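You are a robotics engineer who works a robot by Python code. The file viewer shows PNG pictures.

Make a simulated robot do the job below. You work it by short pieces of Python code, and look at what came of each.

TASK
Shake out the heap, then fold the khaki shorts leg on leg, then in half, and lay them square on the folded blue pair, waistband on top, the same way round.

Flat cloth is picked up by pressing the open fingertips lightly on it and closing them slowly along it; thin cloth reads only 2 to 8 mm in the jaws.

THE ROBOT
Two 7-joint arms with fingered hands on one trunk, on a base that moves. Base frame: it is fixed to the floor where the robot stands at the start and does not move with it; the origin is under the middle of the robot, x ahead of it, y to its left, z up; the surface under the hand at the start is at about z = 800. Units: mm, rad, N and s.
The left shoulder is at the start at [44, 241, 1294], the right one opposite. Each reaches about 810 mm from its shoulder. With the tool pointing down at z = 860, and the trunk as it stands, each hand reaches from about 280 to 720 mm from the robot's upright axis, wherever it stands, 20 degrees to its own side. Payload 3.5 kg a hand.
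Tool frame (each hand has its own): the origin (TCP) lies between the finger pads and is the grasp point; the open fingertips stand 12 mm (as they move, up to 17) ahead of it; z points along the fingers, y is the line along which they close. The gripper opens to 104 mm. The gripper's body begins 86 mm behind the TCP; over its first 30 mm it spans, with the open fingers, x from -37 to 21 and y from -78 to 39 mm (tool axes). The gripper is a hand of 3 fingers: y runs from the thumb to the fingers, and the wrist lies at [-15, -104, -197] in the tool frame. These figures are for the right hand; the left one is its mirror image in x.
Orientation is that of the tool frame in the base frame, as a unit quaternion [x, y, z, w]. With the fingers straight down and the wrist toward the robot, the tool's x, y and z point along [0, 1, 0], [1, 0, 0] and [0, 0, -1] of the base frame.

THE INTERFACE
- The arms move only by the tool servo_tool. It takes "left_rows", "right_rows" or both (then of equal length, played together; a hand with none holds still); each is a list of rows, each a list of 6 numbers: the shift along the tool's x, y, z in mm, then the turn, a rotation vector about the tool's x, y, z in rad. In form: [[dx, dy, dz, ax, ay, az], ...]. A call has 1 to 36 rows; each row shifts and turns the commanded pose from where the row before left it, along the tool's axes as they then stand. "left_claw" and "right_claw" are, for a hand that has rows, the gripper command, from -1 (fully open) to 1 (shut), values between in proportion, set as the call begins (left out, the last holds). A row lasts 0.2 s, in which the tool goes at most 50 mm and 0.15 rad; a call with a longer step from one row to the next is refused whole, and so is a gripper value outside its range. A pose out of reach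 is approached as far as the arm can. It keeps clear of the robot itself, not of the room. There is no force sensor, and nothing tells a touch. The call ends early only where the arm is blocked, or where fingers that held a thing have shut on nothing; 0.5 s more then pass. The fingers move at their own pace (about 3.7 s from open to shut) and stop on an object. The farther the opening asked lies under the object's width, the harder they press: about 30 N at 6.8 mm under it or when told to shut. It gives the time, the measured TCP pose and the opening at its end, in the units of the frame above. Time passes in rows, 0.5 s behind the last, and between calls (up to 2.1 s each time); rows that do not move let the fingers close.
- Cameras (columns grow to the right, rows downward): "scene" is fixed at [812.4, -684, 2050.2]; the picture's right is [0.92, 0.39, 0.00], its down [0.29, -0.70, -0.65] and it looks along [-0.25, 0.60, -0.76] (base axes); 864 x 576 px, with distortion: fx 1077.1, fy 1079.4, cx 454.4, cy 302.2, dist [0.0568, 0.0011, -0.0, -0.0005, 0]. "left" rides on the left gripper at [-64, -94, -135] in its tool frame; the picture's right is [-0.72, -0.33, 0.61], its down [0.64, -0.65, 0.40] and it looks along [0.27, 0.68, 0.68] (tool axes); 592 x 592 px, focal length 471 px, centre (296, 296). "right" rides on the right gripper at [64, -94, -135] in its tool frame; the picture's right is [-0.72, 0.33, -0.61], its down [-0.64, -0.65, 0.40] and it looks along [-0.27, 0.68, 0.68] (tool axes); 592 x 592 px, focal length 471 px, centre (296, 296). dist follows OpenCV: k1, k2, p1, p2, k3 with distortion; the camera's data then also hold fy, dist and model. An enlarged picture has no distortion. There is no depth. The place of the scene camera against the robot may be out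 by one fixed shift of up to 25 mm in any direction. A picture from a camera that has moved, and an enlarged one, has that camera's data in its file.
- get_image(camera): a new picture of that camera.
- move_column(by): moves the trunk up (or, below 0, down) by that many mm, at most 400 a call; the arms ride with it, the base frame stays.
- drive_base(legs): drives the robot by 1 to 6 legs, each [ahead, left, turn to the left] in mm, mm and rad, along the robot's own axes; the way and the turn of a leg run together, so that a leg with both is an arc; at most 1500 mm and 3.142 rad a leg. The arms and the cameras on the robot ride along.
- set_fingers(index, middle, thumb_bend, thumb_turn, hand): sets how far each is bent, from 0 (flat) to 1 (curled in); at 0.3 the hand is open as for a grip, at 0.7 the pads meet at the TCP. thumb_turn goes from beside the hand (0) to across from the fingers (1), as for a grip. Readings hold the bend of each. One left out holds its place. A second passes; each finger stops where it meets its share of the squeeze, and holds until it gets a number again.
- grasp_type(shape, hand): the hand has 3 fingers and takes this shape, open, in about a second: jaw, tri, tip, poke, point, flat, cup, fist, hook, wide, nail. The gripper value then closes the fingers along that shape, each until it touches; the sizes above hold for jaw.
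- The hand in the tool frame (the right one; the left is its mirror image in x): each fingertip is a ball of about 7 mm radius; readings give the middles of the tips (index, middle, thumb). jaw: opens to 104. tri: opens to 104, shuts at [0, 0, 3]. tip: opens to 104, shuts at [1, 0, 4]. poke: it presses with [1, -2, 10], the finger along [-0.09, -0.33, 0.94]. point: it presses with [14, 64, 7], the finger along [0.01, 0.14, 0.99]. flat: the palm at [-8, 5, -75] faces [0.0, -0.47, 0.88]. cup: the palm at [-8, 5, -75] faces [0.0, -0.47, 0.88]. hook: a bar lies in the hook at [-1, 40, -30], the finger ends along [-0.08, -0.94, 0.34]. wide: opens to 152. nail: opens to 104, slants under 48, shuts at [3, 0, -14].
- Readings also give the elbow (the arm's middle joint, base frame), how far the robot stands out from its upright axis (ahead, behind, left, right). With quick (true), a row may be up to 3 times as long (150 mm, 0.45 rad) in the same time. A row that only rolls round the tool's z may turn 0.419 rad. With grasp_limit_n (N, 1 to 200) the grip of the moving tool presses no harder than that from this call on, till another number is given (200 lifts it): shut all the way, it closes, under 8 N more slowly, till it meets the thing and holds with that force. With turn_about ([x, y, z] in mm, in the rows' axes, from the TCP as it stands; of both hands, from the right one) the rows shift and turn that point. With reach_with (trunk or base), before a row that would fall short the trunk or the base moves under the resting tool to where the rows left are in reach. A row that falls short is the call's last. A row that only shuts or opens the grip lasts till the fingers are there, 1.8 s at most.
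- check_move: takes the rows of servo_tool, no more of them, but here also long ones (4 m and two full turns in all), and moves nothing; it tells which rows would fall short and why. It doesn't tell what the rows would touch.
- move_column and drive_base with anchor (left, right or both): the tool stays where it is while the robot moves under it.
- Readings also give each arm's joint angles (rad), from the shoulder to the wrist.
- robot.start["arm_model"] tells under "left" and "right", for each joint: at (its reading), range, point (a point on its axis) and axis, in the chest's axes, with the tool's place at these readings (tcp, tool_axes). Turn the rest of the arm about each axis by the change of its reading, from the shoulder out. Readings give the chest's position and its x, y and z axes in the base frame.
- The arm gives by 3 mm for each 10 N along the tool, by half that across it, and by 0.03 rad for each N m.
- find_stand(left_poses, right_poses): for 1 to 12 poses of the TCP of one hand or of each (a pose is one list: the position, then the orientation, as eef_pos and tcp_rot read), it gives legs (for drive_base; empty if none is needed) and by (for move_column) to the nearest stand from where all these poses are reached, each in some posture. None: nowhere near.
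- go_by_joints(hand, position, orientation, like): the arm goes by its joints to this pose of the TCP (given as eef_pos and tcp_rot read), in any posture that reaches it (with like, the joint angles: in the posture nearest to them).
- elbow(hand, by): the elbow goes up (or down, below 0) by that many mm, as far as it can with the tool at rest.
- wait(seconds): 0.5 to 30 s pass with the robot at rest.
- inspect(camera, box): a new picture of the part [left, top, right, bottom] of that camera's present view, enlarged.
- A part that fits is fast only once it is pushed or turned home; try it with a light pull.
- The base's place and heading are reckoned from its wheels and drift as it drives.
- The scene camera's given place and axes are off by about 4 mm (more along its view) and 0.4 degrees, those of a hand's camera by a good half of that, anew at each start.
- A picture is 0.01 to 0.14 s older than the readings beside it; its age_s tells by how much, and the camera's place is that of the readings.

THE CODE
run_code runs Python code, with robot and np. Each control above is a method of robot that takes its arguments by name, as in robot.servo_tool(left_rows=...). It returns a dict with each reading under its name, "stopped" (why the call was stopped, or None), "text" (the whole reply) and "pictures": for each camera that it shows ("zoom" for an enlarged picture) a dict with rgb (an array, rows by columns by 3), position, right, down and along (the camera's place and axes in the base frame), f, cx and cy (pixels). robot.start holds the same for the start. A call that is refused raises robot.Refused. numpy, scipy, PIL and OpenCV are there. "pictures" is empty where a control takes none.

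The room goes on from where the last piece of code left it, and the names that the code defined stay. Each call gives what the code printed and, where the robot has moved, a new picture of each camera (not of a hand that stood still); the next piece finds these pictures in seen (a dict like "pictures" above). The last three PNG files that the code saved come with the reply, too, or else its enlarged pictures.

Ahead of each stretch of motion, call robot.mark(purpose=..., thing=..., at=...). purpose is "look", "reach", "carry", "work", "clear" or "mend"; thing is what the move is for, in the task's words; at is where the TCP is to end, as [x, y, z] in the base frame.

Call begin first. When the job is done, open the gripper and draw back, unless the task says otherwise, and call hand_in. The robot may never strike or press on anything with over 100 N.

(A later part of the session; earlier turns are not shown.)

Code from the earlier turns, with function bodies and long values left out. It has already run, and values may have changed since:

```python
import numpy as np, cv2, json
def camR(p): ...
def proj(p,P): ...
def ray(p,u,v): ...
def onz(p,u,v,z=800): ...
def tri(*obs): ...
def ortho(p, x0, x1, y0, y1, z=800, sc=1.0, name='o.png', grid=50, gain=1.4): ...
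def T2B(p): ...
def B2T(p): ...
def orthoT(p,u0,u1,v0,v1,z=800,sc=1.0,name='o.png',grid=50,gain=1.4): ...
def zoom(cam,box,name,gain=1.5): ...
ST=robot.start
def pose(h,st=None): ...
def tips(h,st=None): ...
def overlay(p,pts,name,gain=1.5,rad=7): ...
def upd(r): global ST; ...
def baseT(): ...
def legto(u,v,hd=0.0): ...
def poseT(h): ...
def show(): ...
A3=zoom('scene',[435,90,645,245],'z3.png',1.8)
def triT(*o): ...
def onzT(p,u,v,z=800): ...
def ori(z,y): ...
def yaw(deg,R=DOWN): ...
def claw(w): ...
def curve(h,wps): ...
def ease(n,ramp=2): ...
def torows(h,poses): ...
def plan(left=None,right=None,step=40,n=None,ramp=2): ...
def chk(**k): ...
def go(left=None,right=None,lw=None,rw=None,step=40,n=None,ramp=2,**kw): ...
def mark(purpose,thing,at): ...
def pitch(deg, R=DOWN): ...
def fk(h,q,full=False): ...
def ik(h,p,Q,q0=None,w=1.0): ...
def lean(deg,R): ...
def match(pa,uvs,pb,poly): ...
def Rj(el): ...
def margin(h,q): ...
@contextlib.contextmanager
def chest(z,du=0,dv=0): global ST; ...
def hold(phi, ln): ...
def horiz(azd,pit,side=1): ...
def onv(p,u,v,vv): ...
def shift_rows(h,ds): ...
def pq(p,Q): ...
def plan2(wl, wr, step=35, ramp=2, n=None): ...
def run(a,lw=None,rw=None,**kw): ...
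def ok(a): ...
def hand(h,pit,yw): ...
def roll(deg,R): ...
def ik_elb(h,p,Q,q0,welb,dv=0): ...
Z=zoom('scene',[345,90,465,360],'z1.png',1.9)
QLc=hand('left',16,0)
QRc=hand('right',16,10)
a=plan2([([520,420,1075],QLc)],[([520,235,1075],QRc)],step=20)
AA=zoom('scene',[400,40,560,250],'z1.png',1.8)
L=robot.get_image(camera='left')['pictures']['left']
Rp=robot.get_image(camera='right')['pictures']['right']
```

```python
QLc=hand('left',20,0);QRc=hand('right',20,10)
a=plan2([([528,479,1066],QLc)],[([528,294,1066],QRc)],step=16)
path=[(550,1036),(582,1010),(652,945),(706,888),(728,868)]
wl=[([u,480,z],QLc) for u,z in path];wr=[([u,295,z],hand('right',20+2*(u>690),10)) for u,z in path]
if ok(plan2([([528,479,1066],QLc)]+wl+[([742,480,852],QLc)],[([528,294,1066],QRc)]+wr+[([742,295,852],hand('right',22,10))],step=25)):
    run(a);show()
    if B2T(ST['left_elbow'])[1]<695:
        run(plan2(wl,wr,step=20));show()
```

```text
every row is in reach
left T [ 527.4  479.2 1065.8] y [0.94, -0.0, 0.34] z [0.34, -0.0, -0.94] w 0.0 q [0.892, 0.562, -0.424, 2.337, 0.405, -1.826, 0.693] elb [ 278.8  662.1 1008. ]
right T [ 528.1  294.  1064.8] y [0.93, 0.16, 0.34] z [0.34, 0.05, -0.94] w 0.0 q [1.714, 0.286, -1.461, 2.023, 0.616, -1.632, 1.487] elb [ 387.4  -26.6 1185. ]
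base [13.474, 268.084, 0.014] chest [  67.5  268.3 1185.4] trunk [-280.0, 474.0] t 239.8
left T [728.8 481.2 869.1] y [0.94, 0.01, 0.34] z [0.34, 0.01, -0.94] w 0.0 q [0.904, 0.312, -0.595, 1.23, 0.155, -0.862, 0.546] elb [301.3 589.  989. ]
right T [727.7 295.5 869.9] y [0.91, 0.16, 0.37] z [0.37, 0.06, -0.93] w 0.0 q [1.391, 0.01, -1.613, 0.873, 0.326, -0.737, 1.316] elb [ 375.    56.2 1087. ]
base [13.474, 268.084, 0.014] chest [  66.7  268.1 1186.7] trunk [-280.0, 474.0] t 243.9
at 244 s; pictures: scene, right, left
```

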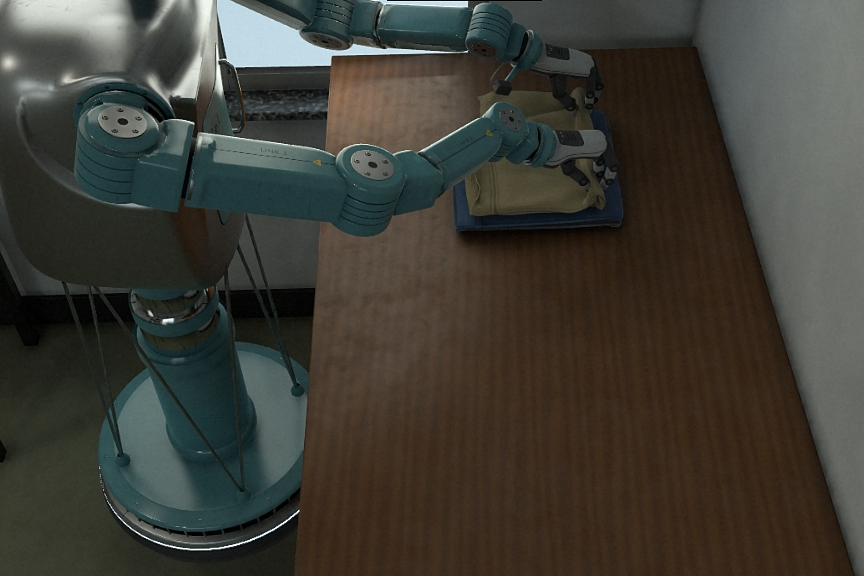

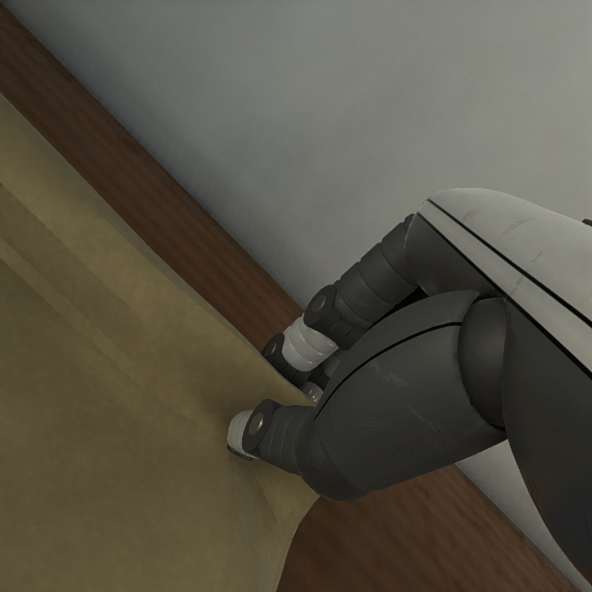

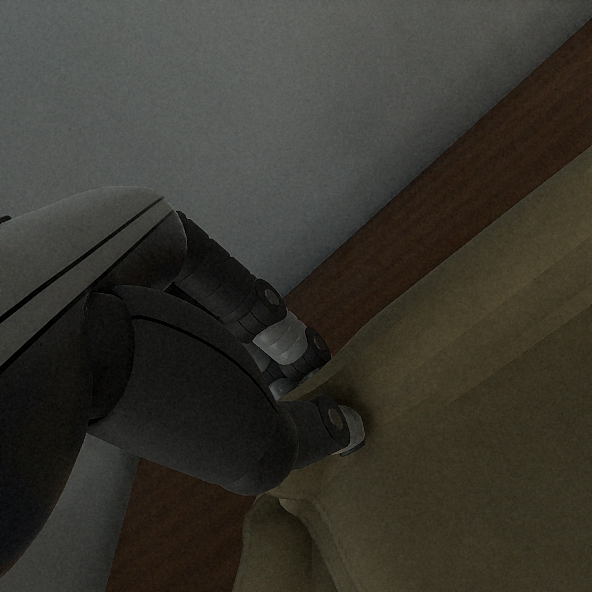

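```python
BB=zoom('scene',[435,75,645,245],'z1.png',1.9)
orthoT(seen['scene'],440,840,200,640,z=835,sc=2,name='z2.png',gain=1.9)
```

```text
at 244 s; pictures: z1.png, z2.png
```

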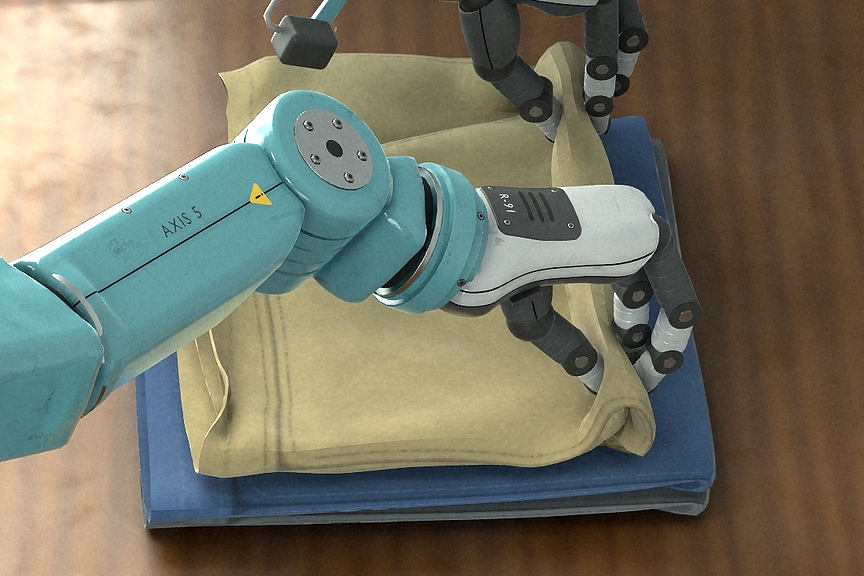

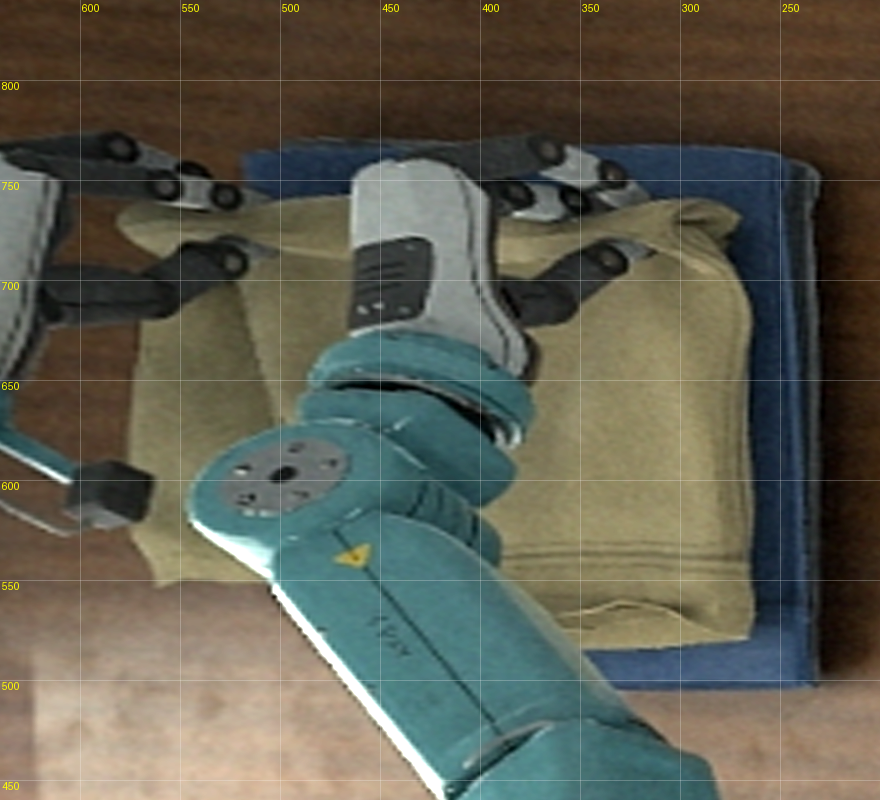

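```python
QLe=hand('left',16,0);QRe=hand('right',19,10)
a=plan2([([740,479,856],QLe)],[([740,294,856],QRe)],step=9)
if ok(a):
    run(a);show()
    mark('clear','khaki shorts: let go on the blue pair',[735,479,930])
    sq=[[0,0,0],[1,0,1],[2,0,2],[2,0,2],[2,0,2],[2,0,2],[1,0,3]]
    run(dict(left_rows=shift_rows('left',sq),right_rows=shift_rows('right',sq)),lw=46,rw=46)
    pl,_=poseT('left');pr,_=poseT('right')
    a=plan2([(pl+[-2,0,55],QLe),([670,470,990],hand('left',20,0))],[(pr+[-2,0,55],QRe),([640,170,990],hand('right',16,25))],step=28)
    if ok(a): run(a);show()
```

```text
every row is in reach
left T [739.8 479.3 858.8] y [0.96, 0.0, 0.28] z [0.28, -0.01, -0.96] w 0.0 q [0.983, 0.271, -0.607, 1.066, 0.243, -0.845, 0.473] elb [ 318.7  576.6 1004. ]
right T [739.4 294.6 859. ] y [0.93, 0.16, 0.33] z [0.33, 0.06, -0.94] w 0.0 q [1.386, -0.079, -1.604, 0.658, 0.449, -0.635, 1.183] elb [ 371.    83.3 1087. ]
base [13.474, 268.084, 0.014] chest [  65.6  268.2 1186.8] trunk [-280.0, 474.0] t 245.6
every row is in reach
left T [669.8 469.8 990. ] y [0.94, 0.0, 0.34] z [0.34, 0.0, -0.94] w 45.8 q [0.949, 0.428, -0.562, 1.716, 0.264, -1.321, 0.579] elb [ 302.5  622.7 1005. ]
right T [640.2 169.8 990.6] y [0.87, 0.41, 0.28] z [0.25, 0.12, -0.96] w 45.4 q [1.651, 0.684, -1.585, 1.719, 0.84, -0.819, 0.901] elb [ 343.1 -137.2 1166. ]
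base [13.474, 268.084, 0.014] chest [  67.4  268.2 1185.3] trunk [-280.0, 474.0] t 251.8
at 252 s; pictures: scene, right, left
```

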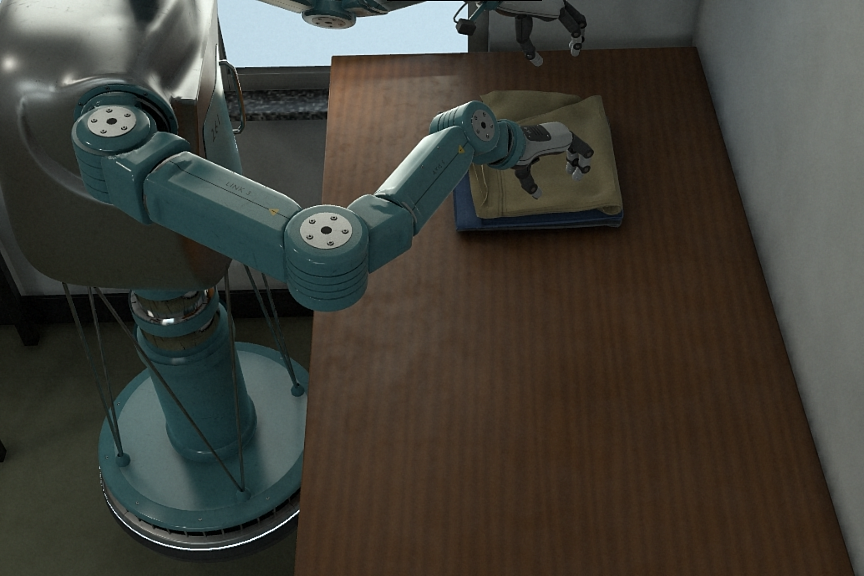

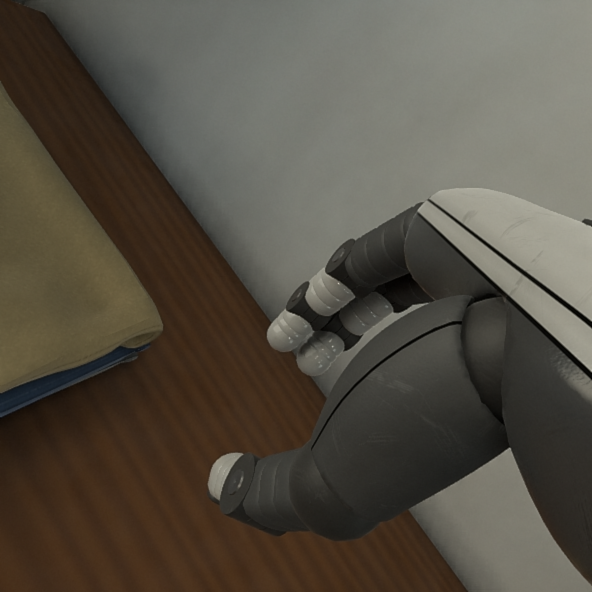

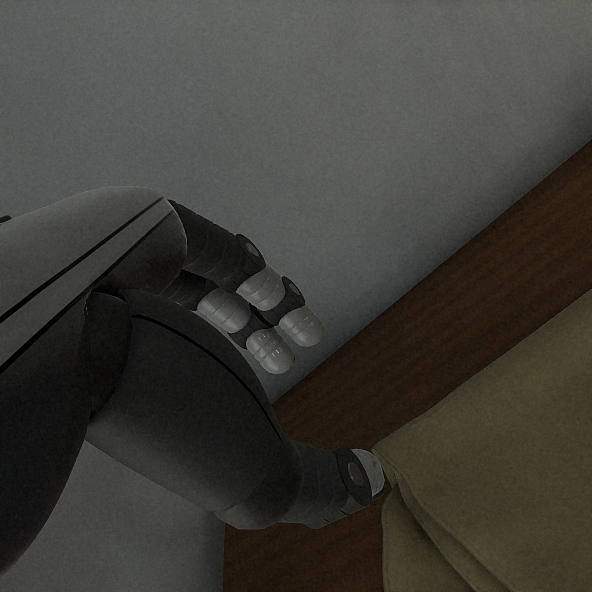

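```python
mark('clear','right hand draws back from the pile',[490,0,1000])
a=plan(right=[([490,0,1000],hand('right',8,30))],step=35)
if ok(a): run(a,rw=104);show()
CC=zoom('scene',[435,75,645,245],'z1.png',1.9)
orthoT(CC,440,840,200,640,z=838,sc=2,name='z2.png',gain=1.9)
DD=zoom('scene',[440,130,560,235],'z3.png',1.9)
```

```text
every row is in reach
left T [669.7 469.7 989.8] y [0.94, 0.0, 0.34] z [0.34, 0.0, -0.94] w 45.8 q [0.949, 0.428, -0.562, 1.716, 0.264, -1.321, 0.579] elb [ 302.5  622.7 1005. ]
right T [ 489.8    0.5 1000.6] y [0.86, 0.49, 0.14] z [0.12, 0.07, -0.99] w 95.5 q [1.703, 1.396, -1.562, 2.213, 1.272, -0.829, 0.419] elb [ 173.9 -263.  1182. ]
base [13.474, 268.084, 0.014] chest [  67.4  268.2 1185.3] trunk [-280.0, 474.0] t 254.1
at 256 s; pictures: scene, right, z1.png, z2.png, z3.png
```

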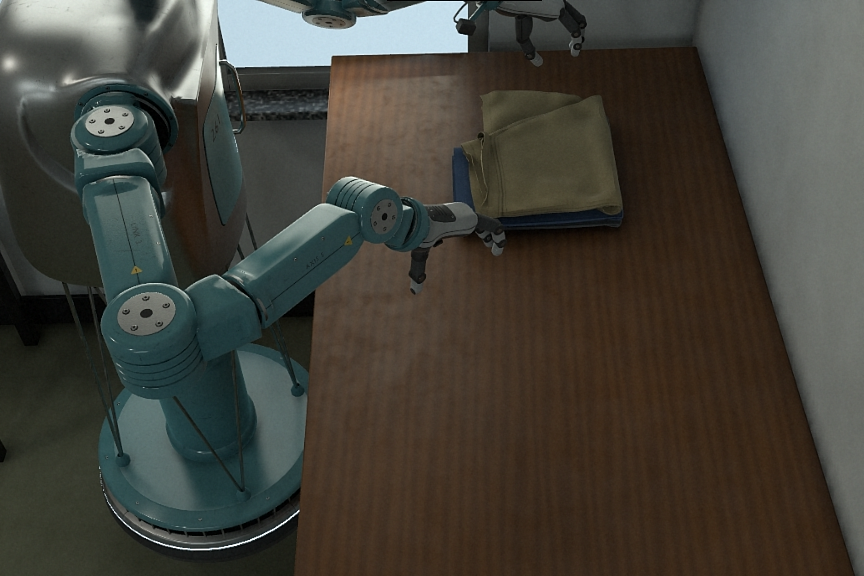

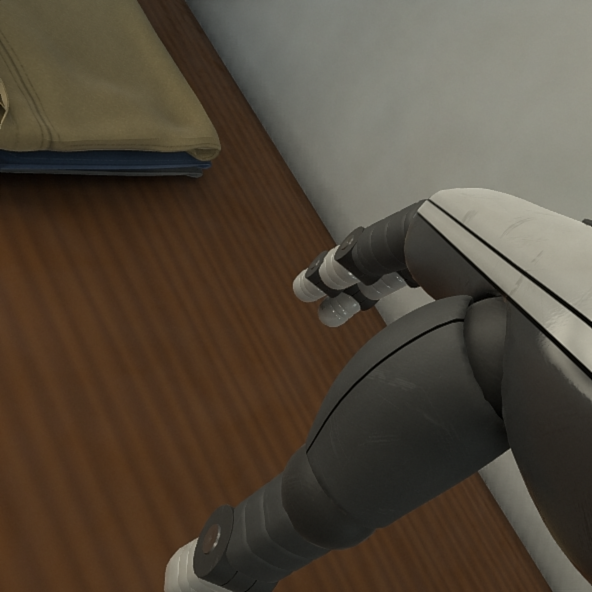

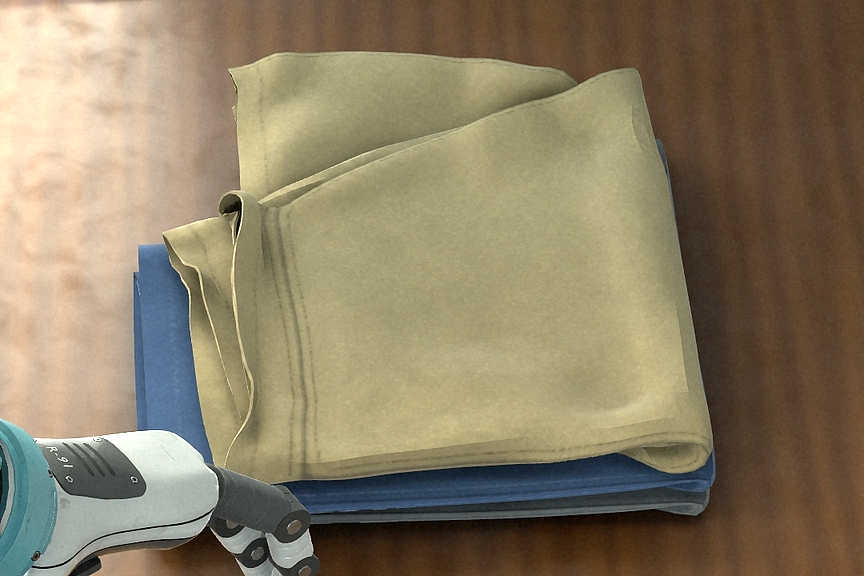

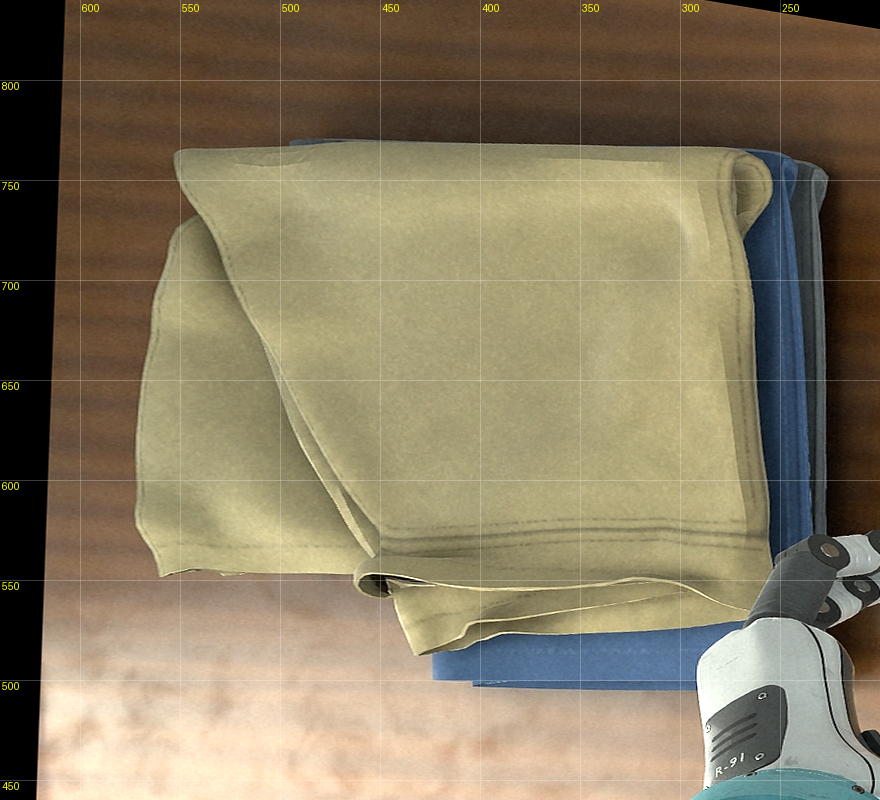

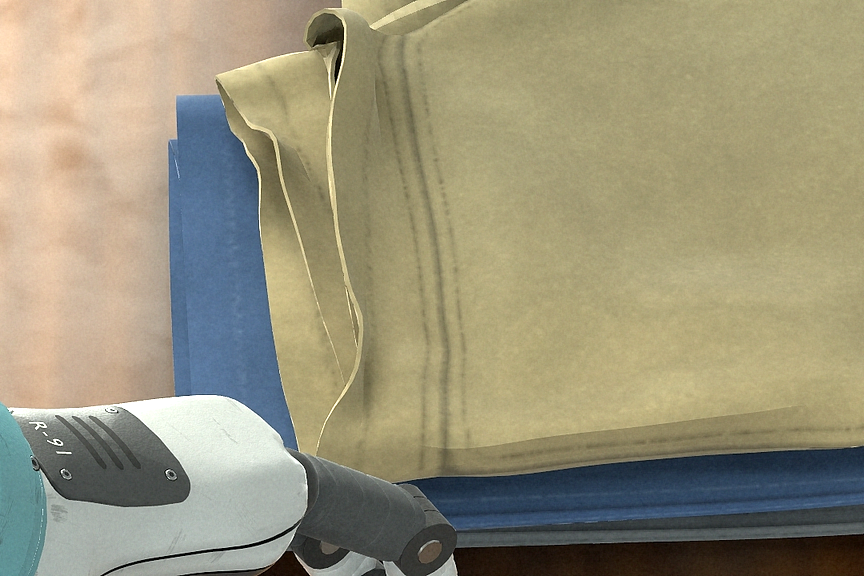

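```python
Ql=hand('left',10,18)
a=plan(left=[([560,420,935],Ql)],step=30)
q,e=ik('left',np.array([560,420,935.]),Ql);print(fk('left',q,True)[2][3])
if ok(a):
    mark('reach','khaki shorts, turned-up edge of the waistband',[560,420,935])
    run(a,lw=30);show()
    EE=zoom('left',[250,250,592,592],'z1.png',2.0)
    FF=zoom('scene',[440,110,540,200],'z2.png',1.9)
```

```text
[259.4 652.  980.7]
every row is in reach
left T [560.  420.3 934.5] y [0.93, -0.31, 0.18] z [0.17, -0.06, -0.98] w 28.6 q [0.763, 0.529, -0.588, 2.016, 0.504, -1.4, 0.461] elb [257.7 649.8 977. ]
right T [ 490.5    0.4 1000.8] y [0.86, 0.49, 0.14] z [0.12, 0.07, -0.99] w 95.5 q [1.705, 1.395, -1.562, 2.21, 1.274, -0.831, 0.419] elb [ 174.8 -263.4 1182. ]
base [13.474, 268.084, 0.014] chest [  67.3  268.2 1185.3] trunk [-280.0, 474.0] t 259.5
at 260 s; pictures: scene, left, z1.png, z2.png
```

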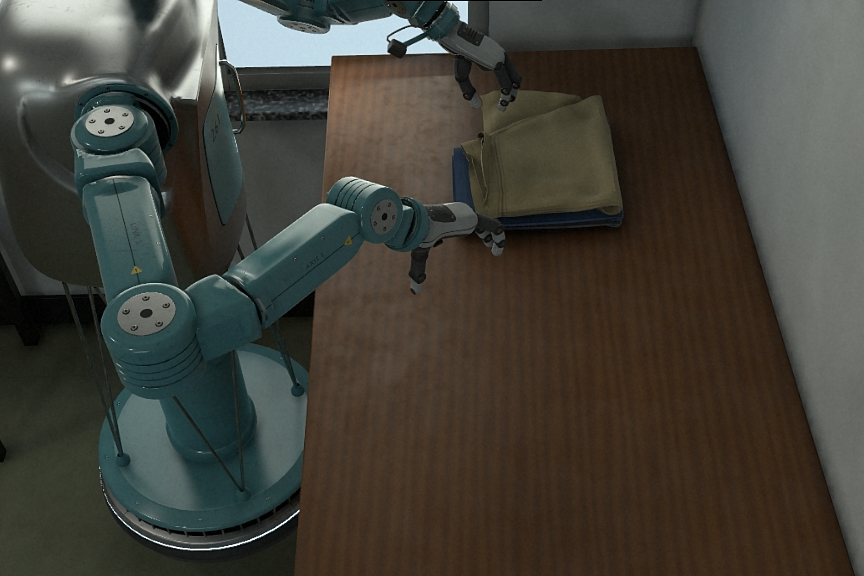

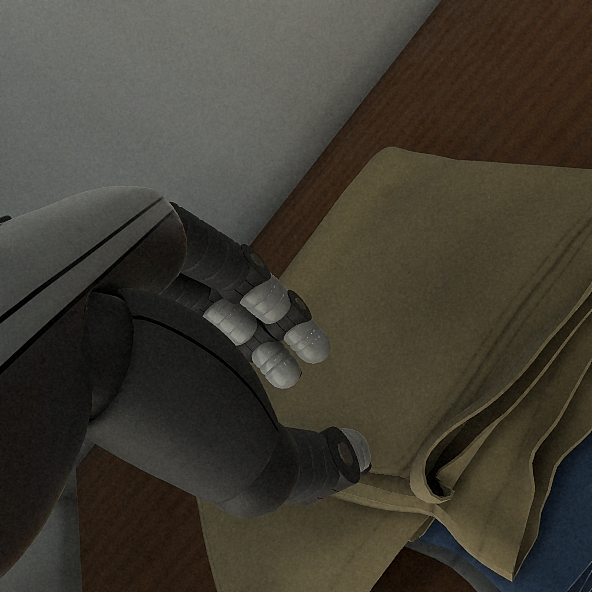

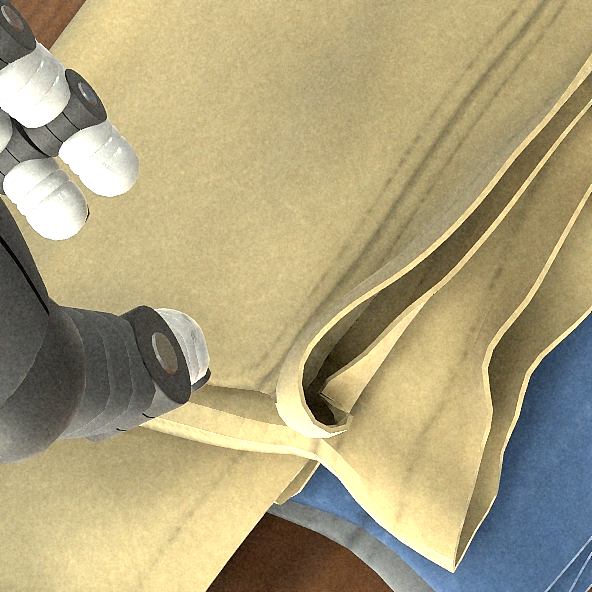

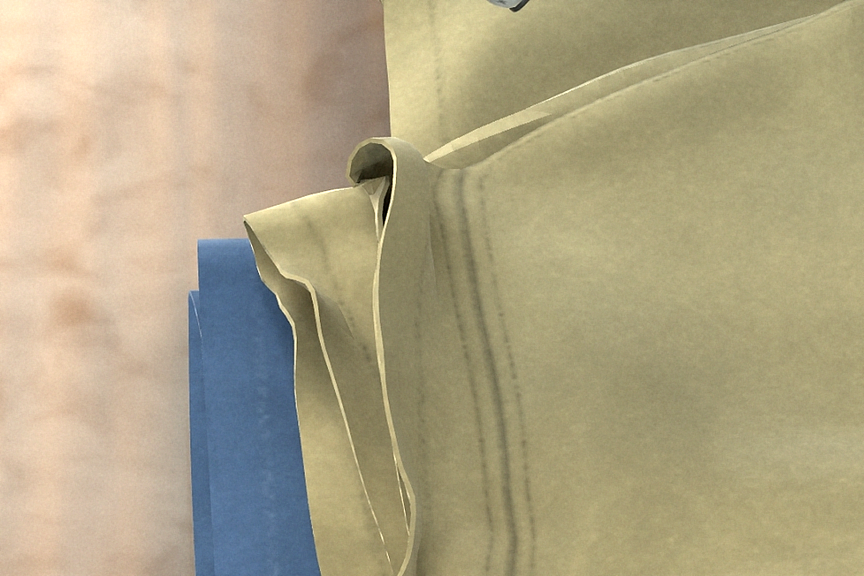

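```python
print('lower corner',triT((EE,453,570),(FF,245,216)))
print('seam end',triT((EE,262,385),(FF,460,170)))
print('lip');match(EE,[(303,380),(330,325),(400,275),(470,205),(560,100)],FF,[(360,145),(385,140),(395,165),(385,230),(376,290),(385,400),(398,470),(413,510),(405,570)])
print('seam');match(EE,[(320,315),(400,195),(490,70)],FF,[(460,170),(475,270),(497,380),(510,500),(507,576)])
Lf=seen['left']
print('nose corner',triT((Lf,386,148),(CC,708,440)))
```

```text
lower corner (array([511.5, 433.1, 836.3]), [1.8, 1.8])
seam end (array([568.9, 433.4, 850.3]), [1.1, 1.1])
lip
(303, 380) [369.6 143.1] (array([544.8, 420.7, 872. ]), [0.0, 0.0])
(330, 325) [391.9 185. ] (array([549.8, 406.7, 869.7]), [0.1, 0.1])
(400, 275) [381.8 251.5] (array([546.3, 386.4, 865.1]), [0.0, 0.0])
(470, 205) [378.3 318.2] (array([544.1, 362.5, 863.7]), [0.0, 0.0])
(560, 100) [389.3 423.3] (array([545.2, 327.8, 859.5]), [0.0, 0.0])
seam
(320, 315) [473.1 257.2] (array([571.7, 408. , 843.4]), [0.0, 0.0])
(400, 195) [492.5 357.4] (array([574.1, 366.8, 845.5]), [0.0, 0.0])
(490, 70) [506.7 469.2] (array([574.8, 322.8, 847.4]), [0.0, 0.0])
nose corner (array([760. , 258.1, 855. ]), [0.1, 0.1])
at 260 s; pictures: none, as the robot has not moved
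```

```python
Ql=hand('left',10,10)
mark('work','khaki shorts: smooth the waistband flat',[520,412,858])
a1=plan(left=[([585,410,905],Ql),([582,410,868],Ql)],step=10)
if ok(plan(left=[([585,410,905],Ql),([582,410,868],Ql),([545,411,863],Ql),([520,412,857],Ql),([505,412,900],Ql)],step=20)):
    run(a1,lw=4)
    go(left=[([548,411,863],Ql),([530,412,858],Ql),([516,412,858],Ql),([505,412,880],Ql),([510,400,935],hand('left',4,12))],step=11);show()
    GG=zoom('scene',[435,75,645,245],'z1.png',1.9)
```

```text
every row is in reach
left T [509.9 399.7 934.9] y [0.97, -0.21, 0.08] z [0.08, -0.01, -1.0] w 3.8 q [0.754, 0.454, -0.642, 2.159, 0.401, -1.681, 0.632] elb [260.7 627.5 967. ]
right T [ 490.6    0.3 1000.8] y [0.86, 0.49, 0.14] z [0.12, 0.07, -0.99] w 95.5 q [1.703, 1.395, -1.562, 2.21, 1.274, -0.829, 0.419] elb [ 174.8 -263.4 1182. ]
base [13.474, 268.084, 0.014] chest [  67.3  268.1 1185.5] trunk [-280.0, 474.0] t 267.2
at 268 s; pictures: scene, left, z1.png
```

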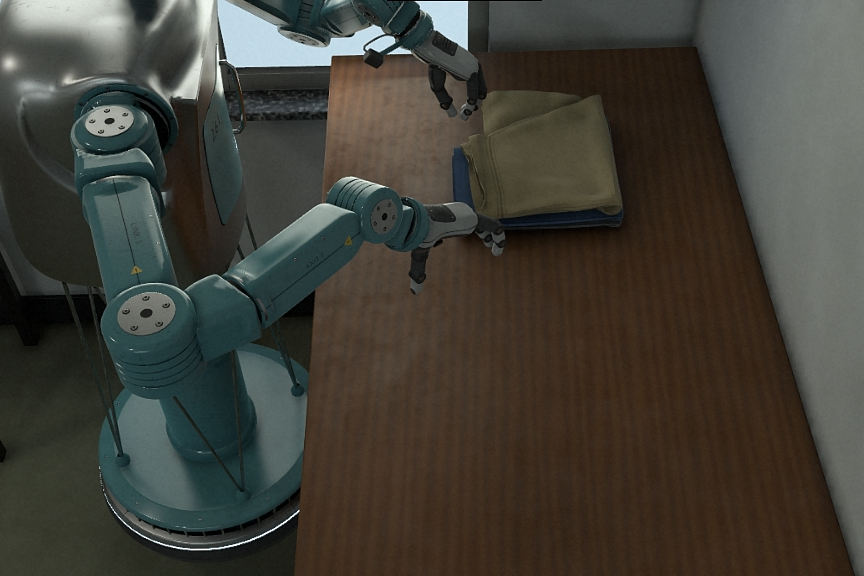

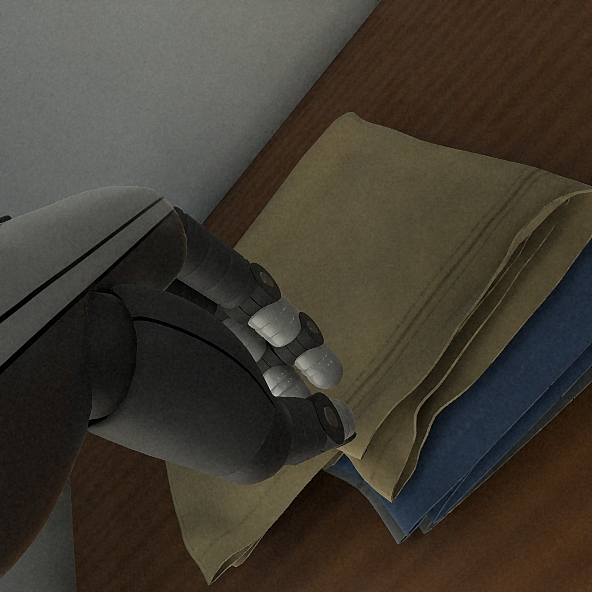

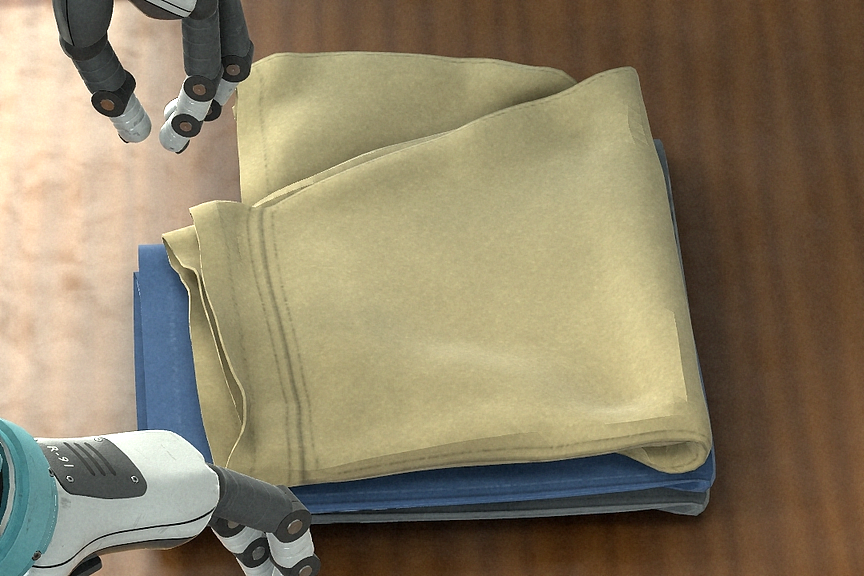

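```python
mark('clear','left hand draws back from the pile',[480,330,1040])
a=plan(left=[([480,330,1040],hand('left',6,15))],n=12)
if ok(a): run(a,lw=104);show()
HH=zoom('scene',[435,75,645,245],'z1.png',1.9)
s=robot.get_image(camera='scene')['pictures']['scene']
print('khaki: wb outer',onzT(HH,163,235,836),'wb fold',onzT(HH,228,468,838),'nose r',onzT(HH,708,440,852),'nose l',onzT(HH,634,68,852),'hem',onzT(HH,232,70,830))
print('blue: wb l',onzT(HH,139,245,825),'nose r',onzT(HH,714,478,825),' start',onzT(A3,111,213,825),onzT(A3,741,470,825))
```

```text
every row is in reach
left T [ 480.1  330.  1040.2] y [0.96, -0.26, 0.09] z [0.09, -0.02, -1.0] w 96.1 q [1.166, 0.332, -0.827, 2.203, 0.616, -1.944, 0.908] elb [ 342.4  589.8 1048. ]
right T [ 490.4    0.3 1000.9] y [0.86, 0.49, 0.14] z [0.12, 0.07, -0.99] w 95.5 q [1.702, 1.395, -1.564, 2.208, 1.272, -0.827, 0.419] elb [ 174.8 -263.4 1182. ]
base [13.474, 268.084, 0.014] chest [  66.9  268.1 1186.1] trunk [-280.0, 474.0] t 271.0
khaki: wb outer [513.  432.8 836. ] wb fold [536.7 264.8 838. ] nose r [760.7 261.1 852. ] nose l [760.1 535.4 852. ] hem [554.7 568.9 830. ]
blue: wb l [501.2 438.3 825. ] nose r [767.  262.9 825. ]  start [501.3 438.5 825. ] [766.8 262.1 825. ]
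at 272 s; pictures: scene, left, z1.png
```

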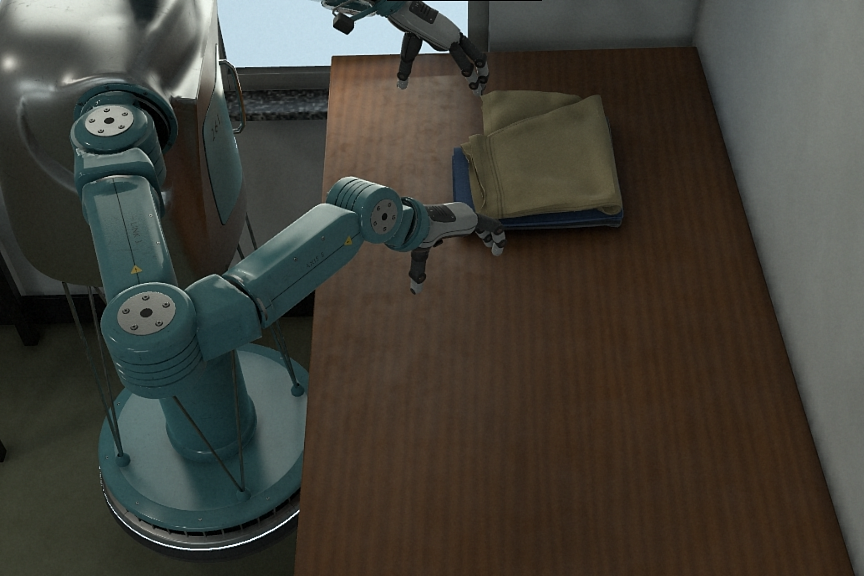

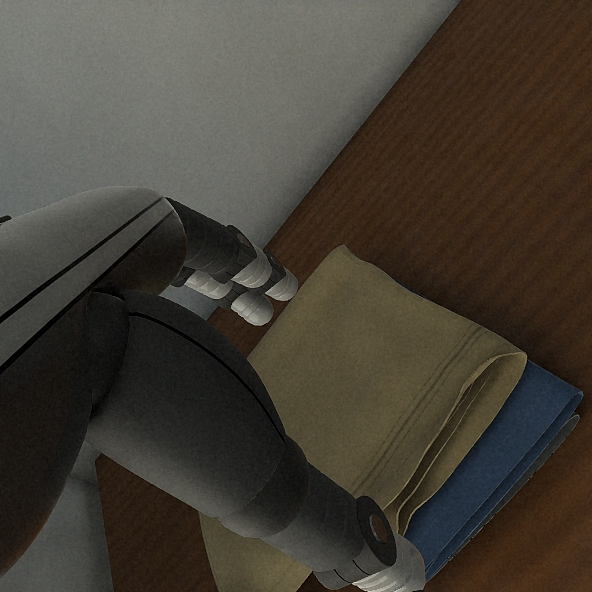

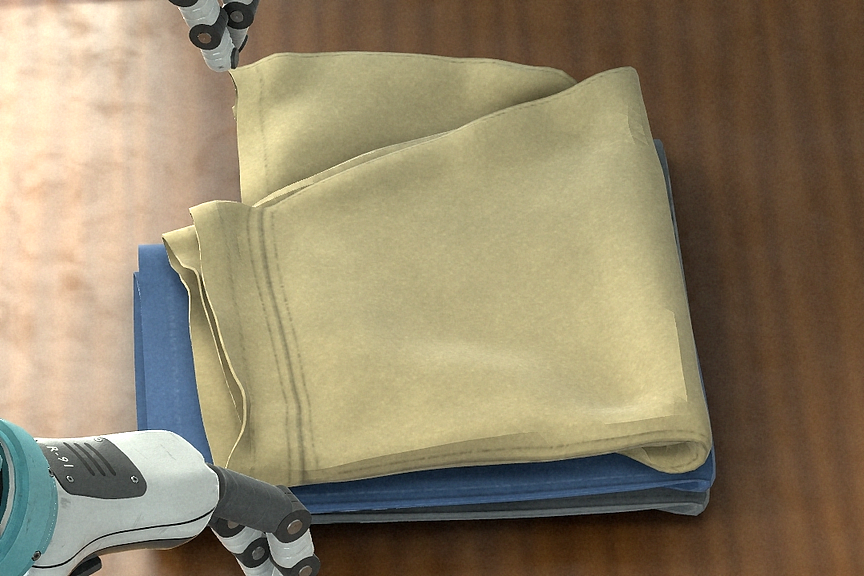

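Request:
hand_in()

```text
Handed in.
```

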